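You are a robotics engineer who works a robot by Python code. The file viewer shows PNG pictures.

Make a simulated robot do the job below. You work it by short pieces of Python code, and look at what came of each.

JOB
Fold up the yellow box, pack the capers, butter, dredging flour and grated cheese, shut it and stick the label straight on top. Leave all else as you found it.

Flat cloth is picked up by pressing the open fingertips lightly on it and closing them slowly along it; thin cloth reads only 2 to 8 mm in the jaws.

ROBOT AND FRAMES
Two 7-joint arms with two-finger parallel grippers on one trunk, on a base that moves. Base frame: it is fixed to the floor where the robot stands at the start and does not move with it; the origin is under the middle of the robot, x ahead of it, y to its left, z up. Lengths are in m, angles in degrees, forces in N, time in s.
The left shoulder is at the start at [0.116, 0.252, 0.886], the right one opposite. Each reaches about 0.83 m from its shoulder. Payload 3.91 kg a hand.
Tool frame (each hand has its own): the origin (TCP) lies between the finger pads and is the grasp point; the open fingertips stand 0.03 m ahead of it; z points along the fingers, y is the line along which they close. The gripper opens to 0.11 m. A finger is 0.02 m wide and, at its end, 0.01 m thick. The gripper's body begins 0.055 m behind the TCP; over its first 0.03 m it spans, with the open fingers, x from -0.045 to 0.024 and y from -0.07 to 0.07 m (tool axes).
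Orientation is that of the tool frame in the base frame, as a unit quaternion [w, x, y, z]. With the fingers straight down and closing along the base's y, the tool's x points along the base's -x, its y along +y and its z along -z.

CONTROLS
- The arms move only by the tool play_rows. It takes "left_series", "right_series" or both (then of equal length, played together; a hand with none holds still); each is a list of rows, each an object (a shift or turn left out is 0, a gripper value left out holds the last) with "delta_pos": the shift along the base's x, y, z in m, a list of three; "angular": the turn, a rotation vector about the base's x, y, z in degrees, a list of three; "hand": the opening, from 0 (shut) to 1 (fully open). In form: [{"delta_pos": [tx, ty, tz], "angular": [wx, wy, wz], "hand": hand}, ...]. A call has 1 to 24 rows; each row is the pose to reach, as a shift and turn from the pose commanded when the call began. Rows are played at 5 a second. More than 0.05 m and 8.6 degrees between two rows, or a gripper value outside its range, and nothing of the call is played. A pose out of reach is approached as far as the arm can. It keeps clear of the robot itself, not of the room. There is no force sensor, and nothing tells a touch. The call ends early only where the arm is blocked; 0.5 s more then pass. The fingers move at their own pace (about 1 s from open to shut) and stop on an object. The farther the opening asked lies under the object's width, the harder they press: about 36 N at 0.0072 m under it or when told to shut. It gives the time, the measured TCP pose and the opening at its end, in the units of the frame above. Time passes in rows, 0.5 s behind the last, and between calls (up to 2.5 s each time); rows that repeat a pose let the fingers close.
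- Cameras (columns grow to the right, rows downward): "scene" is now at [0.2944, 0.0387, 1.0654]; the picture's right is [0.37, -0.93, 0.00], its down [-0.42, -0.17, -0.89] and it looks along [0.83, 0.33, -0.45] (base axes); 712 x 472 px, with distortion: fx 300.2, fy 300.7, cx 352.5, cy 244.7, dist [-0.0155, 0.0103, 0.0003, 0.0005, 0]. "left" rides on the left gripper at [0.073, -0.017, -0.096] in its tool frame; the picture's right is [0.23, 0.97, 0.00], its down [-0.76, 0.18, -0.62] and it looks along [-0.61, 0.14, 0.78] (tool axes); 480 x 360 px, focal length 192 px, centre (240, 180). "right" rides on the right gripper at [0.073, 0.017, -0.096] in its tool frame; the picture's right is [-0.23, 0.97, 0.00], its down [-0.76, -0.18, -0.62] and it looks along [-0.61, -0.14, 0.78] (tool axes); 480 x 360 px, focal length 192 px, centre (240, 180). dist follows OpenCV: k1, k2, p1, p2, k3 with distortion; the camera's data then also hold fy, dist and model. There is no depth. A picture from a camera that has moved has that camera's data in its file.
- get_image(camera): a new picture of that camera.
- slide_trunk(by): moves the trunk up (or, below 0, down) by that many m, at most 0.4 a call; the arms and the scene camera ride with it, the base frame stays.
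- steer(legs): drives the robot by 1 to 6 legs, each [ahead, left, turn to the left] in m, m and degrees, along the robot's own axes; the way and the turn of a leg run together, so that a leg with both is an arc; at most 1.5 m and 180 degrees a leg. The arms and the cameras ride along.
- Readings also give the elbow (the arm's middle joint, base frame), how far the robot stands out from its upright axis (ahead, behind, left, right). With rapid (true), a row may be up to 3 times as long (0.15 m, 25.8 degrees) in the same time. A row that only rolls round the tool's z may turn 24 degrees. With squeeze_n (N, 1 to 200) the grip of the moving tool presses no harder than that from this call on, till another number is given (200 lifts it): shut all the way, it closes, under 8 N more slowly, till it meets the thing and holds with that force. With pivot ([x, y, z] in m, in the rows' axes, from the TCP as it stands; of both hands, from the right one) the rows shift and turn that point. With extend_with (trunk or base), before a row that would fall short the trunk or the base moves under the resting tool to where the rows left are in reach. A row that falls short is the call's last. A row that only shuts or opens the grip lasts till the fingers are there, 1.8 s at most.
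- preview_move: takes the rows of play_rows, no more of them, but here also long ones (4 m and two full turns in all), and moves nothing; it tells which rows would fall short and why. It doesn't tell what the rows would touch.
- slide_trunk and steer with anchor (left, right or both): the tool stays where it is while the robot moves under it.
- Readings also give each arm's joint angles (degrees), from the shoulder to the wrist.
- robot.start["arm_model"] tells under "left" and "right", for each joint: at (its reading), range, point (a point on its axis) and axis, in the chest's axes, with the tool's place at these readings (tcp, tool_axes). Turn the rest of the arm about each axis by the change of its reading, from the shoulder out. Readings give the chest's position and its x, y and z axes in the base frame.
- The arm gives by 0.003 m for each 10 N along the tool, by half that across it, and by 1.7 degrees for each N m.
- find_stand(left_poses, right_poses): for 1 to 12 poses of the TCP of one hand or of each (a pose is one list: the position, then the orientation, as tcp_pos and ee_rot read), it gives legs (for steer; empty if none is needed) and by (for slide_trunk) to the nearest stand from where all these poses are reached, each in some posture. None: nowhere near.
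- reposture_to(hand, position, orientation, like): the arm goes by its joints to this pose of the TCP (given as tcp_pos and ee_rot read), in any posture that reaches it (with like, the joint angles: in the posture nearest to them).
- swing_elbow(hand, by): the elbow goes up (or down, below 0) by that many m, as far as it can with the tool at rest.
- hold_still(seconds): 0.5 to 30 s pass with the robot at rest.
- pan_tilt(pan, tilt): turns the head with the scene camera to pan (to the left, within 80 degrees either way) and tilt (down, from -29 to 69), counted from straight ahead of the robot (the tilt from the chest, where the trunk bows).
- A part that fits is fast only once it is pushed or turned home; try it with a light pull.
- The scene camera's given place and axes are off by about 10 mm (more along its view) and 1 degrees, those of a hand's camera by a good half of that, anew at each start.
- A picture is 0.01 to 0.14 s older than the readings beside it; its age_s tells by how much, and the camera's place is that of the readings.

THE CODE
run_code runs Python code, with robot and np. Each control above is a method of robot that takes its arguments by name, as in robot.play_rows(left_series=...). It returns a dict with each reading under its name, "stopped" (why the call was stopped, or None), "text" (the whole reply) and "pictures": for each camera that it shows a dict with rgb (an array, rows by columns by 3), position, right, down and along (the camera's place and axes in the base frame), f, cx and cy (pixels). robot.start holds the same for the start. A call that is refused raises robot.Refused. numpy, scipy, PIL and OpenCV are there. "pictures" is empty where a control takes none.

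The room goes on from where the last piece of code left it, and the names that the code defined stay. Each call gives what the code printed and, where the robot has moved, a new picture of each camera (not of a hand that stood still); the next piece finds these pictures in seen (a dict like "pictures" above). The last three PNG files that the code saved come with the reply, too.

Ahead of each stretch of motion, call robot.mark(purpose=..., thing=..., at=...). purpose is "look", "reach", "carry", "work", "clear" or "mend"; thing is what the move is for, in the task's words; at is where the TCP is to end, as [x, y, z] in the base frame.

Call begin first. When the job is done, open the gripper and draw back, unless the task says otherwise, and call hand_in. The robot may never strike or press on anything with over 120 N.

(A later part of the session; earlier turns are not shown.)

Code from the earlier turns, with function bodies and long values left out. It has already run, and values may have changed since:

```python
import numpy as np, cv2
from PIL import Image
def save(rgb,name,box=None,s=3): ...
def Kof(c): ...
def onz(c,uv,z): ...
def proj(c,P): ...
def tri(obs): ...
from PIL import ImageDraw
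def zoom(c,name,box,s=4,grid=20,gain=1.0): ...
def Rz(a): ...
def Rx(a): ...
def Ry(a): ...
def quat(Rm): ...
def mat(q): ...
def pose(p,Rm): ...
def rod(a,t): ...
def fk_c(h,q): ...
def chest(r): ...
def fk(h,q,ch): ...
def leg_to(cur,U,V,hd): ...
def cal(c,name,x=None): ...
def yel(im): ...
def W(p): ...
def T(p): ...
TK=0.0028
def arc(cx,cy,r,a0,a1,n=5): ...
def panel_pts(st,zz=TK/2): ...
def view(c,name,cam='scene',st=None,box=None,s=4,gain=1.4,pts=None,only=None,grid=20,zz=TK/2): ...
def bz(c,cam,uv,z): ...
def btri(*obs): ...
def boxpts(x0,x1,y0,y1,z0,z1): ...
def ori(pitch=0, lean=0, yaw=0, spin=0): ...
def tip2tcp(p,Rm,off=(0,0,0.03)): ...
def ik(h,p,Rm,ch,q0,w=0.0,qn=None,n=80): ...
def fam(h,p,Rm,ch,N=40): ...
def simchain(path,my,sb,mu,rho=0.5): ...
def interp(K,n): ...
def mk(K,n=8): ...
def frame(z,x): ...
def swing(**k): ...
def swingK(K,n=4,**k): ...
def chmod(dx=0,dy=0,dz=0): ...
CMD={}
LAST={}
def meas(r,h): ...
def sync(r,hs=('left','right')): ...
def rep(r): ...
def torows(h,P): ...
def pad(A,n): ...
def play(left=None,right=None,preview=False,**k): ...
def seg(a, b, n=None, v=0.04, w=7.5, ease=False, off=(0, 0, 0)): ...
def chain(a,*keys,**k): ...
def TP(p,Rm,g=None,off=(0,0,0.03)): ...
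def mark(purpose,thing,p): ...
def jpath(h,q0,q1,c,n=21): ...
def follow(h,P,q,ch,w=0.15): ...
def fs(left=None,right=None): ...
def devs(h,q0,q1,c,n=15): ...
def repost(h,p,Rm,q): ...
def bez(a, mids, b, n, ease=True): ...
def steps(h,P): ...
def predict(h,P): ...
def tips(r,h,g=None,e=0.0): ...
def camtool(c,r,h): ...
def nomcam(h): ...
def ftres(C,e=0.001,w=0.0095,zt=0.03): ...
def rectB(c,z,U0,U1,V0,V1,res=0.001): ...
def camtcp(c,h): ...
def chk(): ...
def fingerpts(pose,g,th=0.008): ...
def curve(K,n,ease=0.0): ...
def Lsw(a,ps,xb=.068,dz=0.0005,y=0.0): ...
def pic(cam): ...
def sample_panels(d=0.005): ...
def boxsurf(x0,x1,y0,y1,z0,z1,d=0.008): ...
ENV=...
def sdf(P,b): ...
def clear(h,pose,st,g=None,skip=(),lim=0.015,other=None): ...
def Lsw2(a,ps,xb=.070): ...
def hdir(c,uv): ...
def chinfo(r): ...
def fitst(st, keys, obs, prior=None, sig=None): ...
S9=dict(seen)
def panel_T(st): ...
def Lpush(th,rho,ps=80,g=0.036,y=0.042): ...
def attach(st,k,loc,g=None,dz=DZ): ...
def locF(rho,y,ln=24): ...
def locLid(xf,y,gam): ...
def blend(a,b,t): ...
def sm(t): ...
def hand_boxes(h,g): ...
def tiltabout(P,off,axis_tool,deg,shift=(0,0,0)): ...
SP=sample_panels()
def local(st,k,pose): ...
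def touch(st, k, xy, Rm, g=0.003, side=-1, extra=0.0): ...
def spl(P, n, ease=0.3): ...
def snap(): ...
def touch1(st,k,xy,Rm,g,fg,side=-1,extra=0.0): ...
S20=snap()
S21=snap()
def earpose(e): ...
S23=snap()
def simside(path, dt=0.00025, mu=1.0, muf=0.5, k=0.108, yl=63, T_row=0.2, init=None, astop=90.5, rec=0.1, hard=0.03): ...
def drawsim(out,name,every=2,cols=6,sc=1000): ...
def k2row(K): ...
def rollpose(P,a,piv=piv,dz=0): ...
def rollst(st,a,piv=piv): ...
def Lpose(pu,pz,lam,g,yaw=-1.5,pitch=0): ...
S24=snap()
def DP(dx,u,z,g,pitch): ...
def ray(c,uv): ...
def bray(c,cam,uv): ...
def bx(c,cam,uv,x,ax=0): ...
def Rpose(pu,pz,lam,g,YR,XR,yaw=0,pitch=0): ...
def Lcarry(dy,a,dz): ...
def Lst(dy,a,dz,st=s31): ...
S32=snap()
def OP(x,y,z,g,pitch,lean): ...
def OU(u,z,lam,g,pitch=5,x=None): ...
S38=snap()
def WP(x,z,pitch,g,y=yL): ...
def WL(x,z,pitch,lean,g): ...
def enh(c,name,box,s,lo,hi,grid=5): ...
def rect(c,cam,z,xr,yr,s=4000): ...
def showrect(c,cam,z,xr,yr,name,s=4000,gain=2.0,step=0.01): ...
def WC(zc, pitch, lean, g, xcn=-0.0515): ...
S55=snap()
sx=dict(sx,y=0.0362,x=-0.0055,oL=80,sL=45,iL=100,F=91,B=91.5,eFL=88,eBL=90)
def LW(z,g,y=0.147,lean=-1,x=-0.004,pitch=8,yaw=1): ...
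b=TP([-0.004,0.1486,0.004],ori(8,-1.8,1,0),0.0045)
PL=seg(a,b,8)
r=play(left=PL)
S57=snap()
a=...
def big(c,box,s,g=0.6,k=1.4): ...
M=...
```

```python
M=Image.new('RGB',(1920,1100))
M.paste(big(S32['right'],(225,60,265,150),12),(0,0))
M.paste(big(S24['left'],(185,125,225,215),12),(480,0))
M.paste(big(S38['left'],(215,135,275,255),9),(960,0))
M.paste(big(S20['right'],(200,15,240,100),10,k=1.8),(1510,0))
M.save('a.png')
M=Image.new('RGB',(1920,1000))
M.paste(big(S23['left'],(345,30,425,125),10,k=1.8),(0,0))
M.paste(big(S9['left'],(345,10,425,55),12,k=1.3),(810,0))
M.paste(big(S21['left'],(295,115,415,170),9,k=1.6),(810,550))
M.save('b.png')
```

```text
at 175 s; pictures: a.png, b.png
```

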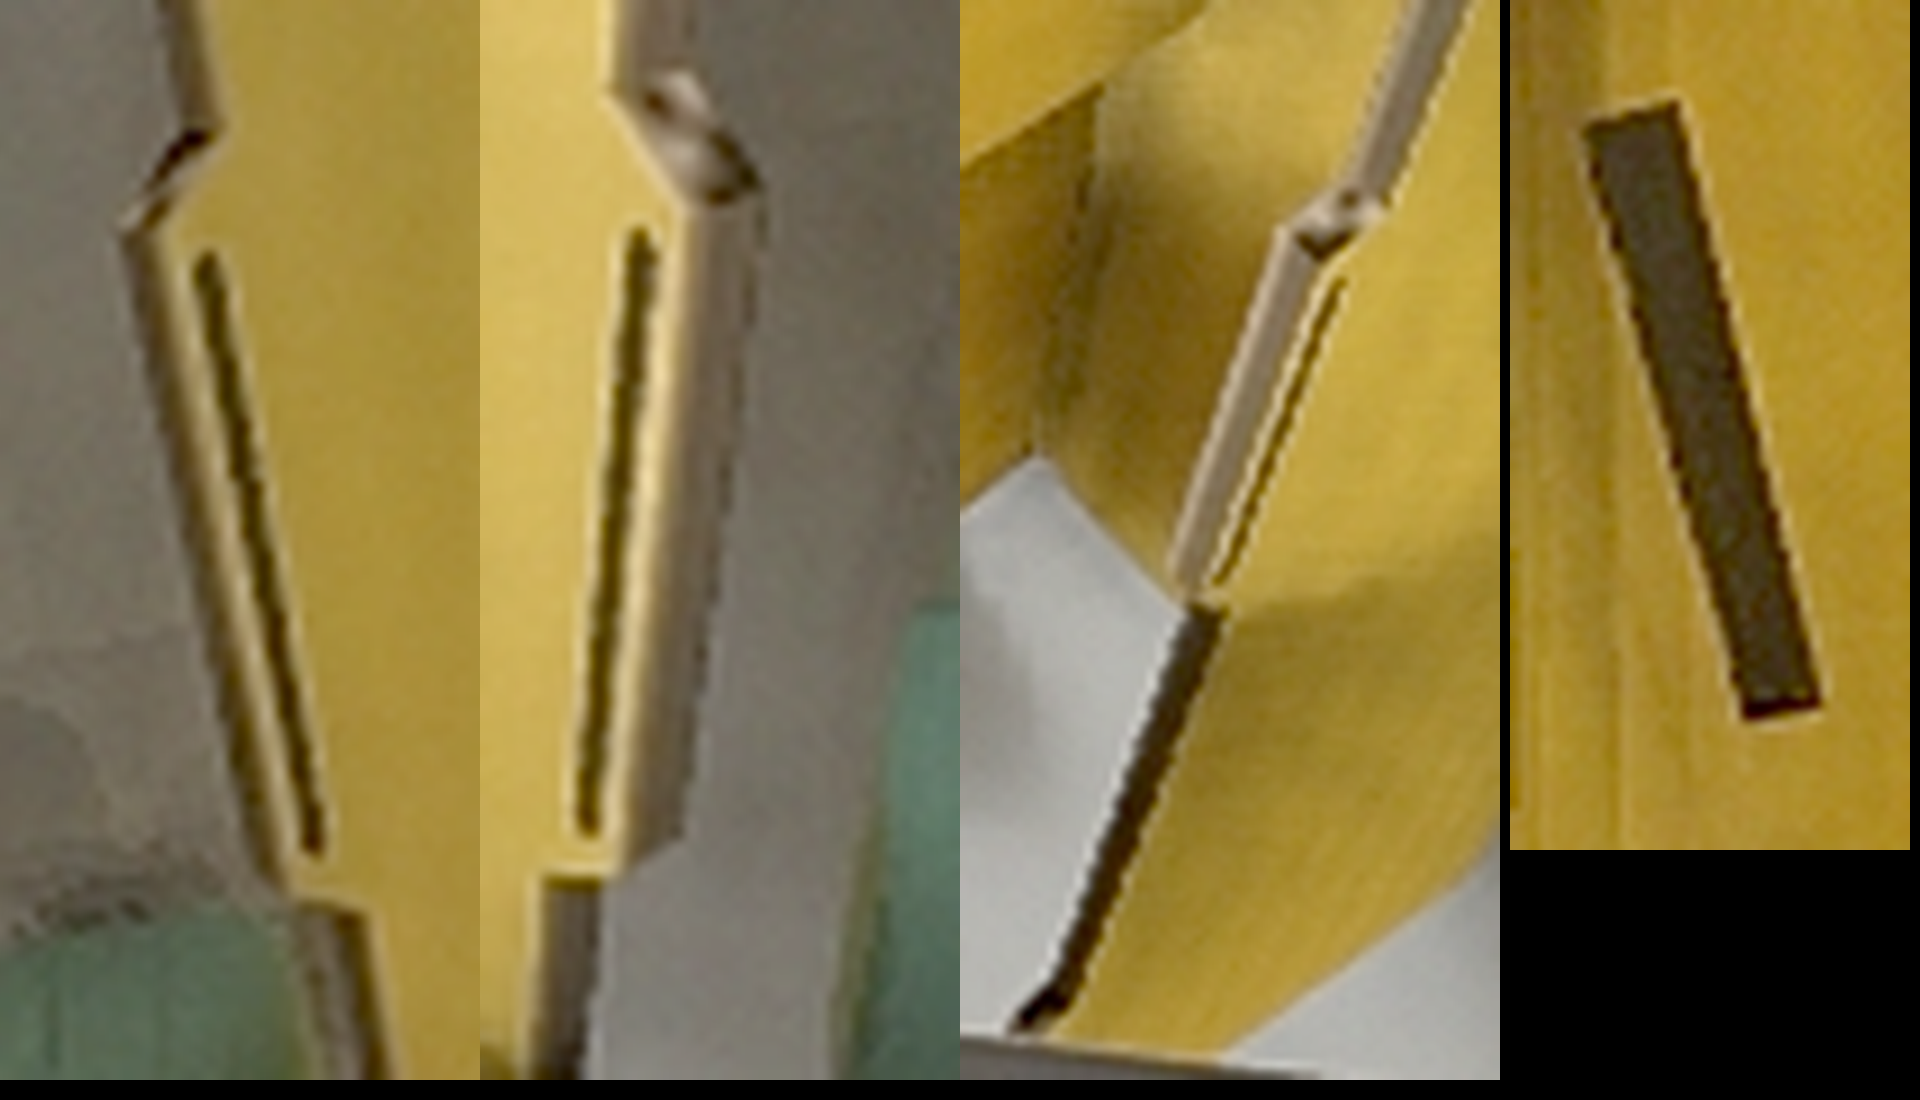

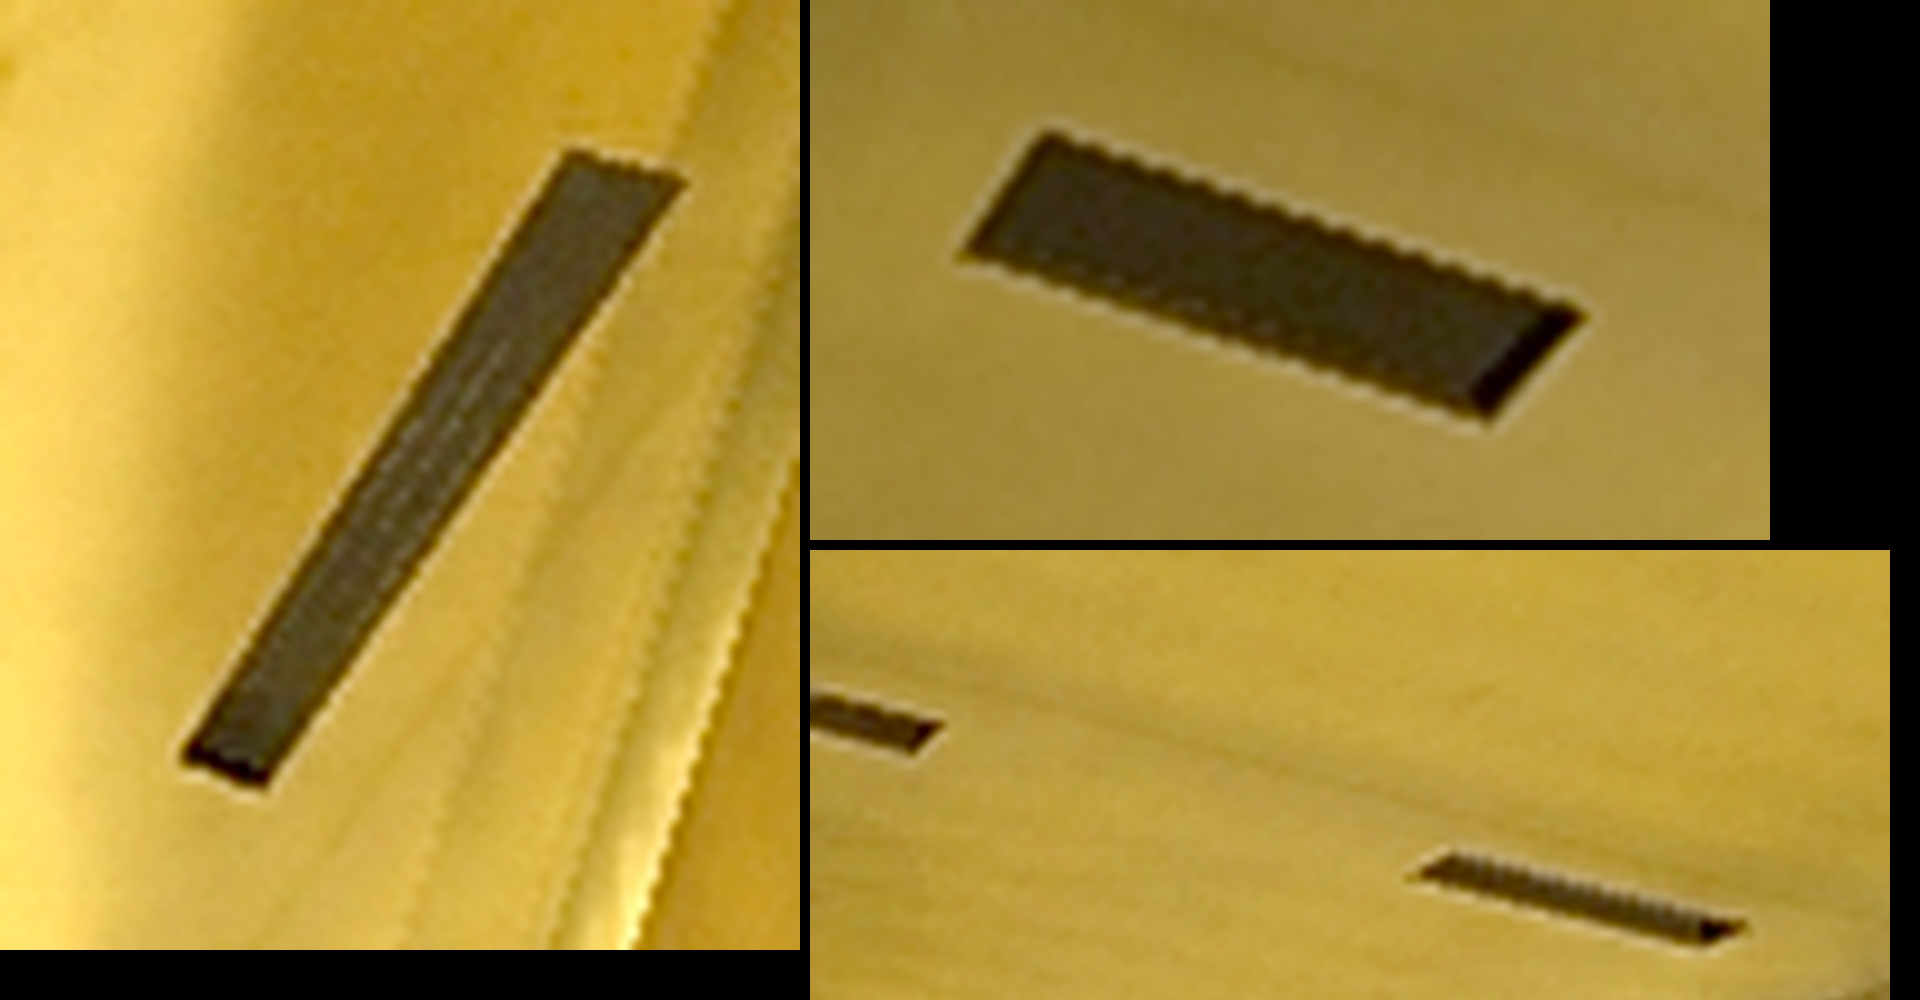

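```python
sx.update(x=-0.0048,y=0.0362,yaw=0.8,oL=91,sL=58,iL=121,F=90.5,B=90.5)
c=S57['left'];print(bz(c,'left',(271.5,54.8),0.0024),bz(c,'left',(290,116),0.0682),bz(c,'left',(302,120),0.069),bx(c,'left',(276,133),-0.0705))
def LP(x,z,pitch,g,lean=-2.5,yaw=0.8,ytop=0.1472):
    Rm=ori(pitch,lean,yaw,0)
    return TP([x,ytop+(0.068-z)*np.tan(np.radians(-lean))+x*np.tan(np.radians(yaw)),z],Rm,g)
LA=LP(-0.010,0.024,35,0.0105)
print('L',clear('left',LA,sx,skip=('oL','iL','sL','eFL','eBL')))
for lean in (-20,-30,-35):
  for pit in (0,-10):
    for yaw in (0,-20,20):
        RA=TP([0.038,0.147,0.071],ori(pit,lean,yaw,0),0.0)
        a=(CMD['right'][0],CMD['right'][1],0.0)
        P=spl([a,TP([0,-0.076,0.085],ori(10,0),0.02),TP([0.03,0.08,0.095],ori(pit,lean*.8,yaw,0),0.0),RA],16)
        print(lean,pit,yaw,clear('right',RA,sx,other=LA),end=' | ');predict('right',P)
```

```text
[-0.0746  0.1485  0.0024] [-0.0756  0.1469  0.0682] [-0.0757  0.1505  0.069 ] [-0.0705  0.1443  0.0705]
L F:f-car:8
-20 0 0 B:f-tip:13 lid:rail:-12 tuck:w2:-12 eBL:f+tip:6 oL:f+tip:3 sL:f-tip:-2 iL:f-tip:-3 dL:rail:-11 OTHER:cam:-16 | right err 0.0 margin [69. 40. 42. 25. 40. 37. 63.] step 4.0 end [  94.   17.  -92.   87.  -98.   64. -109.] elbow end [-0.08 -0.21  0.32] y range -0.36 -0.21
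-20 0 -20 B:f+tip:12 lid:rail:-11 tuck:plug:-9 eBL:f-tip:5 oL:f+tip:2 sL:f-tip:-4 iL:f-tip:-3 dL:rail:-11 OTHER:cam:-17 | right err 0.0 margin [69. 41. 42. 25. 40. 37. 70.] step 4.0 end [  94.   18.  -93.   93. -107.   64.  -81.] elbow end [-0.08 -0.22  0.32] y range -0.36 -0.22
-20 0 20 B:f-tip:10 lid:house:-18 tuck:w2:-28 eBL:f-tip:5 oL:f+tip:2 sL:f-tip:-4 iL:f-tip:-4 dL:rail:-14 OTHER:cam:3 | right err 0.0 margin [69. 37. 42. 25. 40. 37. 37.] step 6.0 end [  94.   14.  -91.   80.  -89.   69. -135.] elbow end [-0.08 -0.2   0.32] y range -0.36 -0.2
-20 -10 0 B:f-tip:12 lid:house:-18 tuck:w2:-31 eBL:f+tip:4 oL:f+tip:2 sL:f-tip:-2 iL:f-tip:-4 dL:rail:-14 OTHER:cam:4 | right err 0.0 margin [69. 37. 42. 25. 40. 37. 51.] step 6.0 end [  93.   14.  -89.   77.  -86.   70. -121.] elbow end [-0.08 -0.19  0.32] y range -0.36 -0.19
-20 -10 -20 B:f+tip:11 lid:house:-18 tuck:w2:-22 eBL:f+tip:5 oL:f+tip:3 sL:f-tip:-3 iL:f-tip:-3 dL:rail:-13 OTHER:cam:-4 | right err 0.0 margin [69. 40. 42. 25. 40. 37. 70.] step 4.0 end [ 93.  17. -90.  85. -94.  64. -94.] elbow end [-0.08 -0.21  0.31] y range -0.36 -0.21
-20 -10 20 B:f-tip:10 lid:house:-18 tuck:wrist:-36 eBL:f-tip:3 oL:f+tip:1 sL:f-tip:-4 iL:f-tip:-5 dL:house:-16 OTHER:cam:16 | right err 0.0 margin [69. 31. 42. 25. 40. 35. 28.] step 8.0 end [  94.    8.  -89.   67.  -81.   78. -144.] elbow end [-0.07 -0.16  0.32] y range -0.36 -0.16
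-30 0 0 B:f-tip:13 lid:rail:-13 tuck:w2:-14 eBL:f+tip:6 oL:f+tip:4 sL:f-tip:-2 iL:f-tip:-3 dL:rail:-10 OTHER:cam:-4 | right err 0.0 margin [69. 45. 42. 25. 40. 38. 58.] step 3.0 end [  89.   22.  -88.   90.  -97.   57. -114.] elbow end [-0.09 -0.24  0.3 ] y range -0.36 -0.24
-30 0 -20 B:f+tip:13 lid:rail:-6 tuck:plug:-3 eBL:f-tip:5 oL:f-tip:2 sL:f-tip:-4 iL:f-tip:-4 dL:rail:-2 OTHER:cam:-18 | right err 0.0 margin [69. 46. 42. 25. 40. 38. 70.] step 4.0 end [  89.   23.  -90.   98. -114.   55.  -81.] elbow end [-0.09 -0.25  0.3 ] y range -0.36 -0.25
-30 0 20 B:f-tip:10 lid:house:-18 tuck:w2:-42 eBL:f-tip:4 oL:f+tip:2 sL:f-tip:-3 iL:f-tip:-4 dL:rail:-13 OTHER:cam:17 | right err 0.0 margin [69. 41. 42. 25. 40. 38. 29.] step 7.0 end [  89.   18.  -85.   79.  -85.   66. -143.] elbow end [-0.09 -0.22  0.3 ] y range -0.36 -0.22
-30 -10 0 B:f-tip:12 lid:wrist:-21 tuck:w2:-46 eBL:f+tip:4 oL:f+tip:2 sL:f+tip:-2 iL:f-tip:-4 dL:rail:-13 OTHER:cam:6 | right err 0.0 margin [69. 41. 42. 25. 40. 37. 46.] step 6.0 end [  88.   18.  -85.   80.  -84.   65. -126.] elbow end [-0.09 -0.22  0.29] y range -0.36 -0.22
-30 -10 -20 B:f+tip:12 lid:house:-17 tuck:w2:-18 eBL:f+tip:6 oL:f-tip:4 sL:f-tip:-3 iL:f-tip:-3 dL:rail:-3 OTHER:cam:-10 | right err 0.0 margin [69. 46. 42. 25. 40. 37. 70.] step 4.0 end [ 88.  23. -87.  91. -97.  56. -97.] elbow end [-0.1  -0.24  0.29] y range -0.36 -0.24
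-30 -10 20 B:f-tip:9 lid:house:-18 tuck:w2:-31 eBL:f-tip:3 oL:f+tip:1 sL:f-tip:-4 iL:f-tip:-5 dL:rail:-14 OTHER:cam:34 | right err 0.0 margin [69. 34. 42. 25. 40. 36. 21.] step 9.0 end [  89.   11.  -83.   66.  -78.   77. -151.] elbow end [-0.08 -0.18  0.3 ] y range -0.36 -0.18
-35 0 0 B:f-tip:13 lid:rail:-14 tuck:w2:-14 eBL:f-tip:6 oL:f+tip:4 sL:f+tip:-2 iL:f-tip:-3 dL:rail:-4 OTHER:cam:-0 | right err 0.0 margin [69. 47. 42. 25. 40. 38. 55.] step 3.0 end [  87.   24.  -86.   91.  -95.   53. -117.] elbow end [-0.1  -0.25  0.29] y range -0.36 -0.25
-35 0 -20 B:f+tip:13 lid:rail:-4 tuck:plug:-0 eBL:f-tip:5 oL:f-tip:2 sL:f-tip:-3 iL:f-tip:-5 dL:rail:7 OTHER:cam:-19 | right err 0.0 margin [69. 49. 42. 25. 40. 38. 70.] step 4.0 end [  86.   26.  -88.  100. -116.   51.  -82.] elbow end [-0.1  -0.26  0.29] y range -0.36 -0.26
-35 0 20 B:f-tip:10 lid:wrist:-25 tuck:w2:-48 eBL:f-tip:4 oL:f-tip:2 sL:f-tip:-3 iL:f-tip:-4 dL:rail:-13 OTHER:cam:20 | right err 0.0 margin [69. 42. 42. 25. 40. 38. 25.] step 8.0 end [  86.   19.  -81.   79.  -83.   65. -147.] elbow end [-0.09 -0.22  0.28] y range -0.36 -0.22
-35 -10 0 B:f-tip:12 lid:wrist:-27 tuck:w2:-49 eBL:f-tip:4 oL:f+tip:3 sL:f+tip:-2 iL:f-tip:-4 dL:rail:-6 OTHER:cam:13 | right err 0.0 margin [69. 43. 42. 25. 40. 38. 42.] step 6.0 end [  86.   20.  -82.   80.  -83.   62. -130.] elbow end [-0.1  -0.23  0.28] y range -0.36 -0.23
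-35 -10 -20 B:f+tip:12 lid:house:-15 tuck:w2:-15 eBL:f+tip:6 oL:f-tip:4 sL:f-tip:-3 iL:f-tip:-4 dL:rail:4 OTHER:cam:-10 | right err 0.0 margin [69. 48. 42. 25. 40. 38. 69.] step 4.0 end [ 86.  25. -85.  93. -98.  52. -99.] elbow end [-0.1  -0.26  0.28] y range -0.36 -0.26
-35 -10 20 B:f-tip:9 lid:wrist:-19 tuck:w2:-31 eBL:f-tip:2 oL:f-tip:1 sL:f-tip:-4 iL:f-tip:-5 dL:rail:-13 | right err 0.0 margin [69. 35. 42. 25. 40. 37. 17.] step 9.0 end [  87.   12.  -80.   66.  -76.   77. -155.] elbow end [-0.09 -0.19  0.28] y range -0.36 -0.19
at 175 s; pictures: none, as the robot has not moved
```

```python
print(hand_boxes('right',0.0))
def dists(h,pose,st,keys=None,other=None):
    p,Rm,g=pose;TT=panel_T(st);out={}
    obs={k:SP[k]@TT[k][0].T+TT[k][1] for k in SP if keys is None or k in keys};obs.update({k:v for k,v in ENV.items() if keys is None or k in keys})
    if other is not None:
        oh='left' if h=='right' else 'right'
        obs['OTHER']=np.vstack([boxsurf(*b.ravel(),d=0.012) for b in hand_boxes(oh,other[2]).values()])@other[1].T+other[0]
    HB=hand_boxes(h,g)
    for k,P in obs.items():
        L=(P-p)@Rm;out[k]=min(sdf(L,b).min() for b in HB.values())-(TK/2 if k in SP else 0)
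    return out
print(ENV.keys())
for pit in (35,40,45,50):
    for x,z in ((-0.02,0.03),(-0.01,0.024),(-0.01,0.03),(0,0.024),(0,0.03),(0.01,0.024),(0.01,0.03)):
        print(pit,x,z,clear('left',LP(x,z,pit,0.0105),sx,skip=('iL','eFL','eBL','oL'),lim=0.012),end=' ; ')
    print()
res=[]
for LA in (LP(-0.015,0.026,35,0.0105),LP(0.0,0.03,45,0.0105)):
  for x in (0.03,0.04,0.048):
    for lean in (-30,-40,-45):
      for pit in (0,8,16):
        for yaw in (-15,0,15):
            RA=TP([x,0.147,0.071],ori(pit,lean,yaw,0),0.0);d=dists('right',RA,sx,('lid','tuck','dL','F'),LA)
            res.append((min(d['OTHER']-0.01,min(d['lid'],d['tuck'],d['dL'])),round(LA[0][2],3),x,lean,pit,yaw,{k:round(v*1000) for k,v in d.items()}))
res.sort(key=lambda t:-t[0])
for t in res[:14]: print(t[1:])
for t in [t for t in res if t[3]==-30][:4]: print(t[1:])
```

```text
{'f-tip': array([[-0.0097,  0.0097],
       [-0.0095, -0.    ],
       [ 0.008 ,  0.03  ]]), 'f-': array([[-0.0105,  0.0105],
       [-0.015 , -0.    ],
       [-0.045 ,  0.008 ]]), 'f-car': array([[-0.018,  0.018],
       [-0.016, -0.   ],
       [-0.075, -0.043]]), 'f+tip': array([[-0.0097,  0.0097],
       [ 0.    ,  0.0095],
       [ 0.008 ,  0.03  ]]), 'f+': array([[-0.0105,  0.0105],
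       [ 0.    ,  0.015 ],
       [-0.045 ,  0.008 ]]), 'f+car': array([[-0.018,  0.018],
       [ 0.   ,  0.016],
       [-0.075, -0.043]]), 'rail': array([[-0.045,  0.024],
       [-0.058,  0.058],
       [-0.08 , -0.055]]), 'house': array([[-0.045,  0.026],
       [-0.058,  0.058],
       [-0.113, -0.08 ]]), 'wrist': array([[-0.04 ,  0.04 ],
       [-0.04 ,  0.04 ],
       [-0.235, -0.113]]), 'cam': array([[ 0.058,  0.105],
       [-0.003,  0.037],
       [-0.13 , -0.082]]), 'brk': array([[ 0.02,  0.07],
       [-0.02,  0.02],
       [-0.14, -0.11]]), 'plug': array([[-0.066, -0.04 ],
       [-0.025,  0.025],
       [-0.165, -0.115]]), 'w2': array([[-0.055,  0.055],
       [-0.055,  0.055],
       [-0.245, -0.15 ]])}
dict_keys(['disp', 'rack', 'capers'])
35 -0.02 0.03 F:f-car:9 sL:f+:0 ; 35 -0.01 0.024 F:f-car:8 sL:f+:0 ; 35 -0.01 0.03 F:f-car:12 sL:f+:0 ; 35 0 0.024 F:rail:10 sL:f+:0 ; 35 0 0.03 sL:f+:0 ; 35 0.01 0.024 sL:f+:0 ; 35 0.01 0.03 sL:f+:0 ; 
40 -0.02 0.03 F:f-:5 sL:f+:0 ; 40 -0.01 0.024 F:f-car:1 sL:f+:0 ; 40 -0.01 0.03 F:f-car:5 sL:f+:0 ; 40 0 0.024 F:rail:2 sL:f+:0 ; 40 0 0.03 F:rail:8 sL:f+:0 ; 40 0.01 0.024 F:rail:10 sL:rail:0 ; 40 0.01 0.03 sL:f+:0 ; 
45 -0.02 0.03 F:f-:-1 sL:f+:0 ; 45 -0.01 0.024 F:f-car:-5 sL:f+:0 ; 45 -0.01 0.03 F:f-car:-1 sL:f+:0 ; 45 0 0.024 F:rail:-2 sL:rail:-1 ; 45 0 0.03 F:rail:2 sL:f+:0 ; 45 0.01 0.024 F:rail:2 sL:rail:-4 ; 45 0.01 0.03 F:rail:6 sL:rail:-0 ; 
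50 -0.02 0.03 F:f-:-6 sL:f+:0 ; 50 -0.01 0.024 F:f-car:-7 sL:f+:0 ; 50 -0.01 0.03 F:f-car:-3 sL:f+:0 ; 50 0 0.024 F:f-car:-6 sL:rail:-2 ; 50 0 0.03 F:f-car:-1 sL:f+:0 ; 50 0.01 0.024 F:rail:-6 sL:rail:-10 ; 50 0.01 0.03 F:rail:-2 sL:rail:-6 ; 
(np.float64(0.051), 0.03, -45, 16, 15, {'F': 56, 'lid': -9, 'tuck': -4, 'dL': 20, 'OTHER': 1})
(np.float64(0.051), 0.03, -45, 16, 15, {'F': 56, 'lid': -9, 'tuck': -4, 'dL': 20, 'OTHER': 0})
(np.float64(0.051), 0.03, -45, 0, 0, {'F': 79, 'lid': -10, 'tuck': -11, 'dL': 12, 'OTHER': 0})
(np.float64(0.051), 0.03, -45, 0, 0, {'F': 79, 'lid': -10, 'tuck': -11, 'dL': 12, 'OTHER': 4})
(np.float64(0.051), 0.03, -40, 0, 0, {'F': 84, 'lid': -10, 'tuck': -12, 'dL': 3, 'OTHER': -1})
(np.float64(0.051), 0.03, -40, 0, 0, {'F': 84, 'lid': -10, 'tuck': -12, 'dL': 3, 'OTHER': 3})
(np.float64(0.051), 0.03, -30, 0, 0, {'F': 91, 'lid': -9, 'tuck': -13, 'dL': -3, 'OTHER': -3})
(np.float64(0.051), 0.04, -45, 16, 15, {'F': 55, 'lid': -14, 'tuck': -13, 'dL': 10, 'OTHER': -1})
(np.float64(0.051), 0.04, -45, 16, 15, {'F': 55, 'lid': -14, 'tuck': -13, 'dL': 10, 'OTHER': 1})
(np.float64(0.051), 0.03, -30, 8, 15, {'F': 83, 'lid': -13, 'tuck': -14, 'dL': 6, 'OTHER': -3})
(np.float64(0.051), 0.03, -30, 8, 15, {'F': 83, 'lid': -13, 'tuck': -14, 'dL': 6, 'OTHER': 2})
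(np.float64(0.051), 0.04, -40, 16, 15, {'F': 60, 'lid': -13, 'tuck': -12, 'dL': 10, 'OTHER': -5})
(np.float64(0.051), 0.03, -30, 0, 0, {'F': 91, 'lid': -9, 'tuck': -13, 'dL': -3, 'OTHER': -5})
(np.float64(0.051), 0.048, -45, 8, 0, {'F': 67, 'lid': -14, 'tuck': -14, 'dL': 3, 'OTHER': -5})
(np.float64(0.051), 0.03, -30, 0, 0, {'F': 91, 'lid': -9, 'tuck': -13, 'dL': -3, 'OTHER': -3})
(np.float64(0.051), 0.03, -30, 8, 15, {'F': 83, 'lid': -13, 'tuck': -14, 'dL': 6, 'OTHER': -3})
(np.float64(0.051), 0.03, -30, 8, 15, {'F': 83, 'lid': -13, 'tuck': -14, 'dL': 6, 'OTHER': 2})
(np.float64(0.051), 0.03, -30, 0, 0, {'F': 91, 'lid': -9, 'tuck': -13, 'dL': -3, 'OTHER': -5})
at 175 s; pictures: none, as the robot has not moved
```

```python
def LV(z,lam,g,y=0.1535,x=-0.022,pitch=5): return TP([x,y,z],ori(pitch,lam,0.8,0),g,off=(0,g/2,0.03))
a=(CMD['left'][0],CMD['left'][1],0.0045)
u0=TP([-0.004,0.1482,0.018],ori(8,-1.2,1,0),0.0045)
K=[TP([-0.005,0.1482,0.021],ori(8,0,1,0),0.013),LV(0.029,10,0.021,x=-0.010,pitch=7),LV(0.034,22,0.028,x=-0.015,pitch=6),LV(0.037,35,0.034,x=-0.02),LV(0.037,48,0.039)]
PL=[u0,K[0]]+spl(K,9,ease=0.4)
print(steps('left',PL));predict('left',PL)
sv=dict(sx,oL=90,sL=50,iL=82)
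print(clear('left',PL[-1],sv))
def RV(y,z,lean=-45,x=0.002,pitch=3,g=0.0): return TP([x,y,z],ori(pitch,lean,0.8,0),g)
for yz in ((0.095,0.04),(0.115,0.022),(0.137,0.013)):
    print(yz,clear('right',RV(*yz),sv,other=PL[-1]))
predict('right',spl([(CMD['right'][0],CMD['right'][1],0),TP([0,-0.07,0.085],ori(10,0),0.02),RV(0.02,0.08,-25),RV(0.095,0.04),RV(0.137,0.013)],16))
```

```text
(np.float64(0.014), np.float64(6.4))
left err 0.0 margin [89. 41. 63. 35. 85. 24. 94.] step 6.0 end [ 63.  41. -69. 108.  79. -46.  52.] elbow end [-0.22  0.55  0.22] y range 0.44 0.55
eFL:f+tip:1 eBL:f+tip:9 oL:f+tip:-0 sL:f-tip:6 iL:f-tip:5
(0.095, 0.04) lid:plug:8 iL:f-tip:7 dR:plug:15 OTHER:f+:33
(0.115, 0.022) base:f-tip:12 lid:plug:5 iL:f-tip:-4 OTHER:f+:26 table:f-tip:15
(0.137, 0.013) base:f-tip:3 lid:plug:4 eFL:f+tip:7 eBL:f+tip:5 oL:f+tip:7 iL:f+:-8 OTHER:f+:17 table:f-tip:6
right err 0.0 margin [69. 53. 42. 25. 40. 37. 47.] step 7.0 end [  75.   30.  -86.   96. -100.   38. -122.] elbow end [-0.14 -0.29  0.24] y range -0.36 -0.29
at 175 s; pictures: none, as the robot has not moved
```

```python
mark('reach','top of the left wall of the yellow box',PL[-1][0])
r=play(left=PL)
S58=snap()
view(S58['left'],'a.png','left',sv,(120,0,400,260),4.5,only=('oL','sL','iL','F'))
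```

```text
t 177.9 stopped None
  left tcp [-0.0241  0.1636  0.0679] tip [-0.021   0.1418  0.0475] err mm [ 0.7  1.  -3.6] deg [ 1.1 -0.   0.3] gap 0.0382 
     q [57.7, 39.2, -62.1, 108.3, 75.7, -51.5, 51.7] elbow [-0.23  0.55  0.2 ]
  right tcp [-0.0048 -0.0768  0.0391] tip [ 0.0024 -0.0768  0.01  ] err mm [ 3.9 -0.   3.5] deg [ 0.1  0.1 -0.2] gap 0.0023 
     q [95.4, 43.2, -107.1, 114.9, -125.9, 68.7, -96.2] elbow [-0.14 -0.35  0.33]
at 178 s; pictures: scene, left, a.png
```

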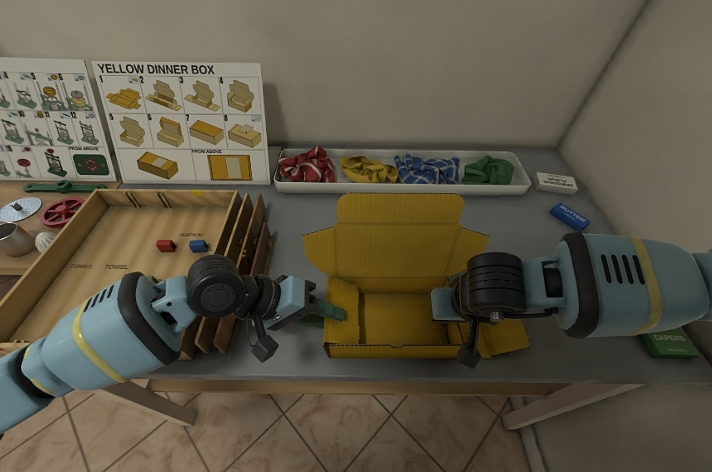

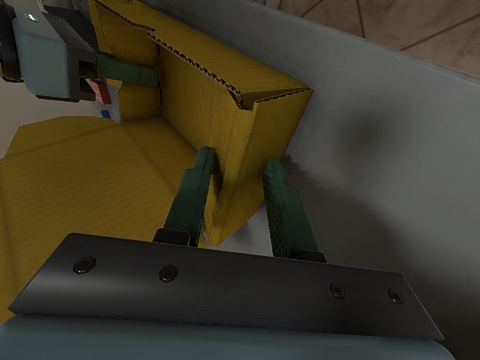

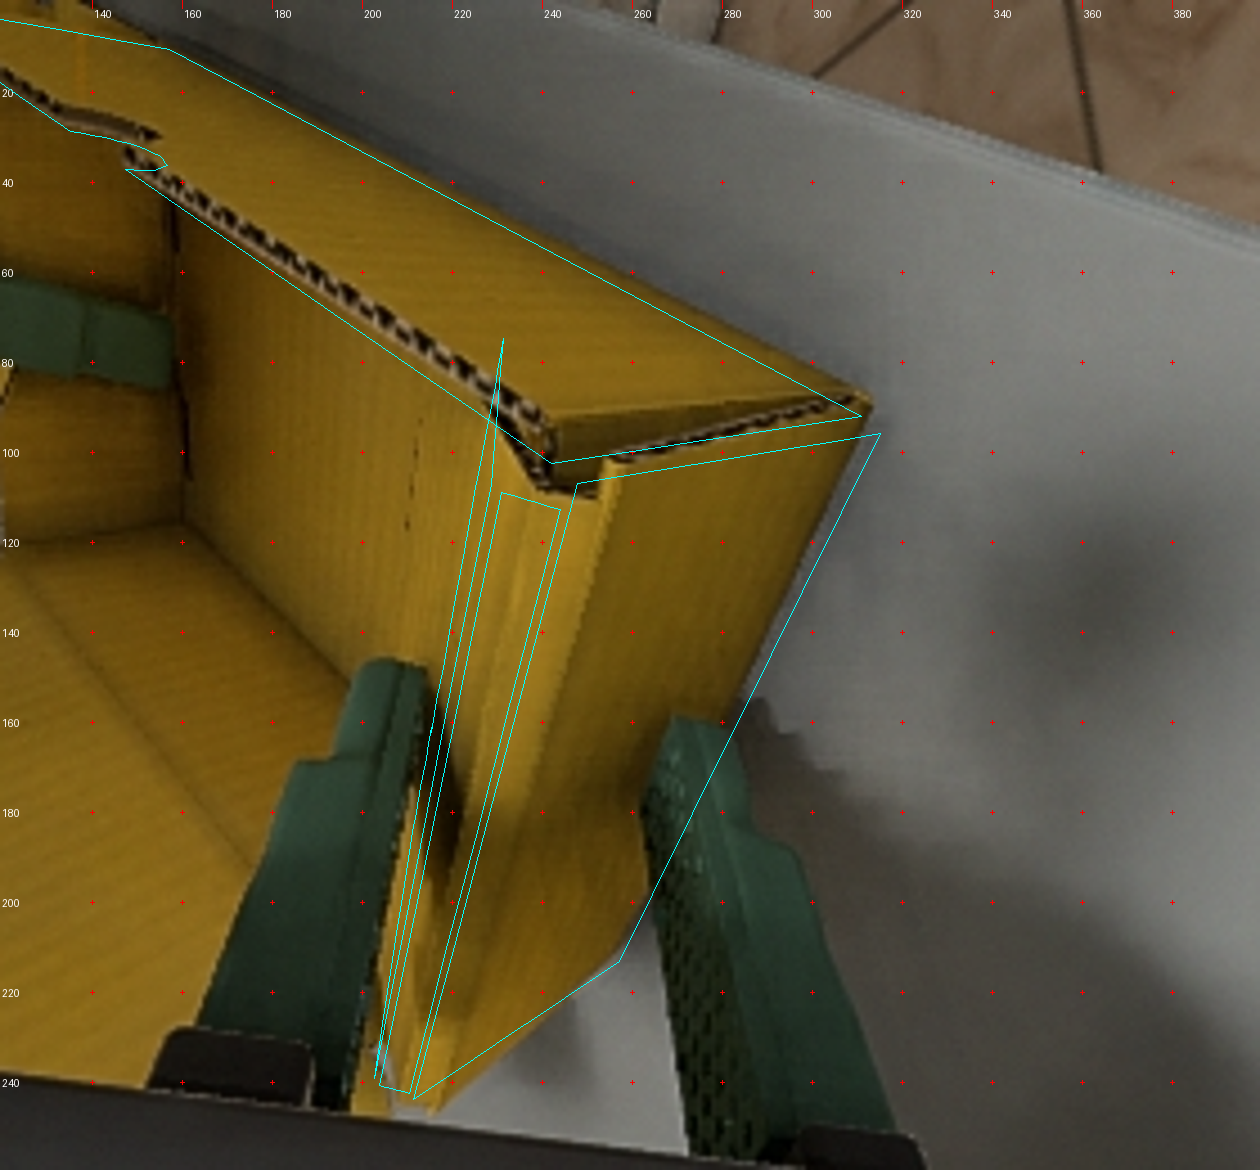

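```python
big(S58['left'],(200,70,320,130),14,k=1.5).save('a.png')
c=S58['left']
print('front top',bz(c,'left',(242,92.5),0.0682),'outer top',bz(c,'left',(255,102),0.068),'foot',bz(c,'left',(312,88),0.002),'inner hinge',bx(c,'left',(240,108.5),-0.0712),'outer back top',bz(c,'left',(216,246),0.068))
print('tab',bx(c,'left',(212,93),-0.0055-0.0465),bx(c,'left',(210,117),-0.0055-0.0255))
p,Rm=meas(LAST['r'],'left');print('outer tip',p+Rm@[0,0.0191,0.03],'inner tip',p+Rm@[0,-0.0191,0.03])
```

```text
front top [-0.0788  0.1462  0.0682] outer top [-0.0785  0.155   0.068 ] foot [-0.0775  0.1467  0.002 ] inner hinge [-0.0712  0.1468  0.0676] outer back top [0.0555 0.1597 0.068 ]
tab [-0.052   0.0908  0.0408] [-0.031   0.0899  0.0387]
outer tip [-0.0213  0.1549  0.0335] inner tip [-0.0208  0.1288  0.0614]
at 178 s; pictures: a.png
```

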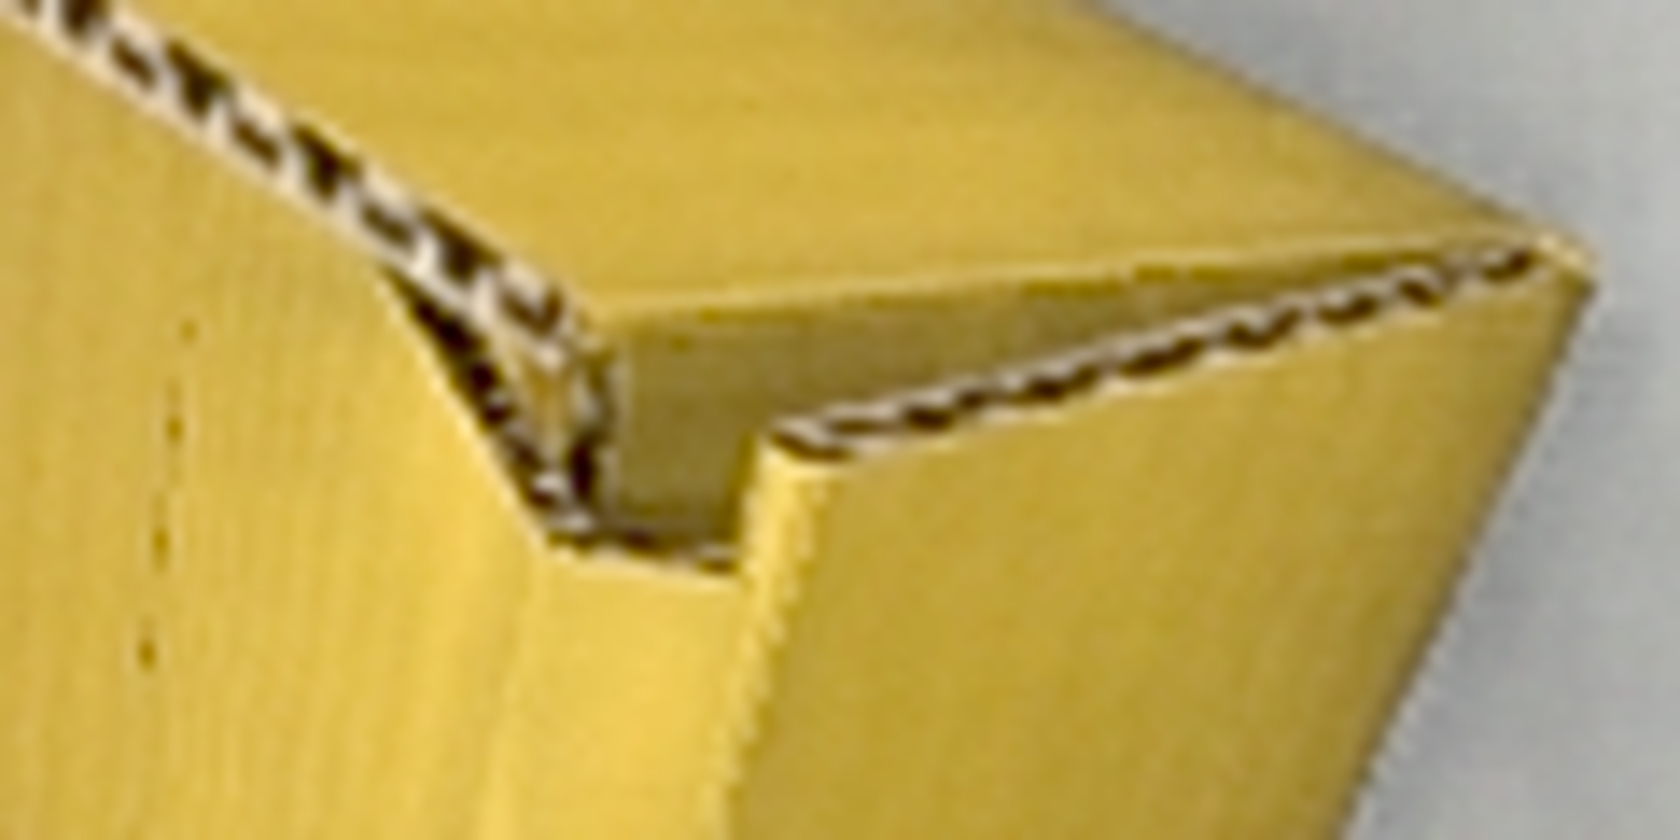

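```python
a=LV(0.037,48,0.039)
PL=spl([a,LV(0.0365,48,0.0338,y=0.1500),LV(0.0285,48,0.0338,y=0.1496)],6)
mark('work','top of the left wall of the yellow box',PL[-1][0])
r=play(left=PL)
S59=snap()
big(S59['left'],(170,60,330,250),7,k=1.4).save('a.png')
p,Rm=meas(r,'left');g=r['left_finger_gap'];print('outer tip',p+Rm@[0,g/2,0.03],'inner tip',p+Rm@[0,-g/2,0.03])
```

```text
t 179.5 stopped None
  left tcp [-0.0253  0.162   0.0606] tip [-0.0224  0.1403  0.04  ] err mm [-0.6  1.5 -0.5] deg [ 1.5 -0.1 -0. ] gap 0.0364 
     q [58.0, 39.0, -63.6, 107.7, 75.2, -50.5, 51.5] elbow [-0.23  0.55  0.2 ]
  right tcp [-0.0048 -0.077   0.0391] tip [ 0.0024 -0.077   0.01  ] err mm [ 4.  -0.2  3.5] deg [ 0.1  0.1 -0.2] gap 0.0027 
     q [95.4, 43.2, -107.1, 114.8, -125.8, 68.6, -96.3] elbow [-0.14 -0.35  0.33]
outer tip [-0.0225  0.1529  0.0268] inner tip [-0.0223  0.1278  0.0532]
at 180 s; pictures: scene, left, a.png
```

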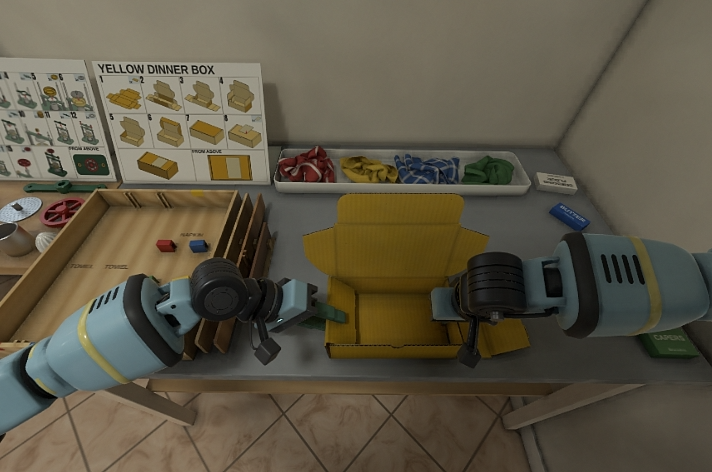

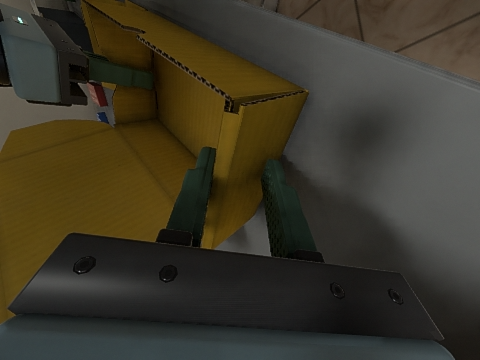

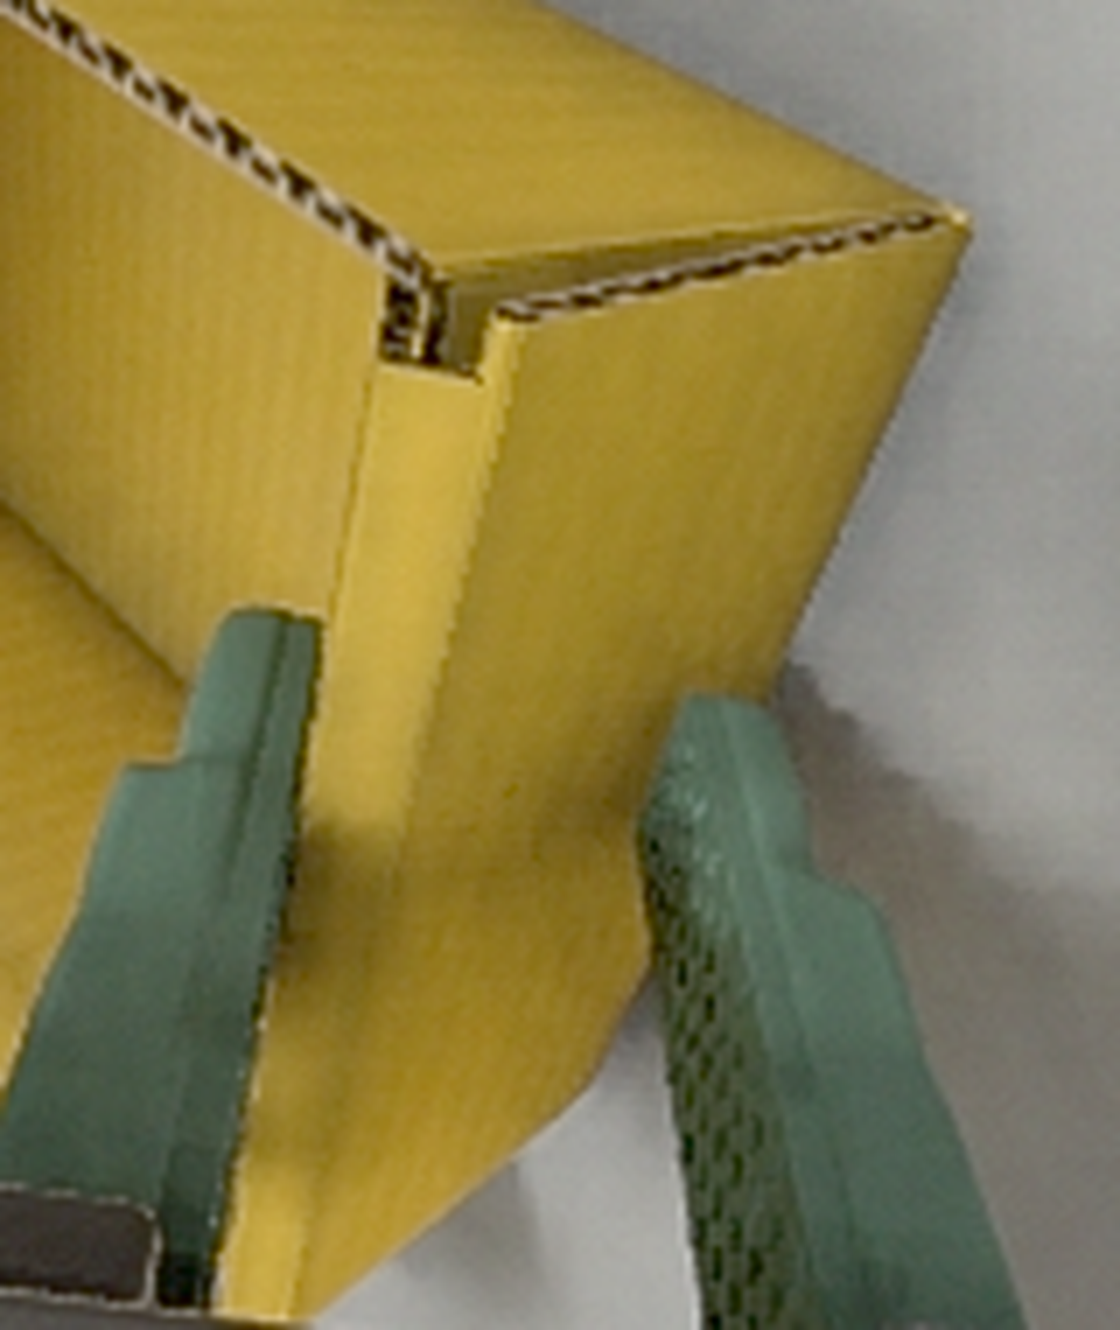

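```python
c=S59['left'];f=lambda X,Y:(170+X/7-.5,60+Y/7-.5)
print('front top',bz(c,'left',f(442,270),0.0682),'outer top',bz(c,'left',f(510,318),0.068),'foot',bz(c,'left',f(965,220),0.002))
o=bz(c,'left',f(484,385),0.0692);print('strip outer',o,'inner',bx(c,'left',f(380,362),o[0]))
c=S58['left'];f=lambda X,Y:(200+X/14-.5,70+Y/14-.5)
o=bz(c,'left',f(742,582),0.069);print('S58 strip outer',o,'inner',bx(c,'left',f(555,552),o[0]))
view(S59['left'],'a.png','left',dict(sx,x=-0.009,y=0.034,yaw=2,oL=86,sL=90,iL=50),(190,70,330,180),9,only=('oL','sL','iL','F'),zz=-TK/2)
zoom(S59['right'],'b.png',(0,0,480,240),3,gain=1.6)
```

```text
front top [-0.0796  0.1473  0.0682] outer top [-0.0795  0.1537  0.068 ] foot [-0.0782  0.1474  0.002 ]
strip outer [-0.0754  0.154   0.0692] inner [-0.0754  0.1496  0.0742]
S58 strip outer [-0.0748  0.1559  0.069 ] inner [-0.0748  0.1525  0.0744]
at 180 s; pictures: a.png, b.png
```

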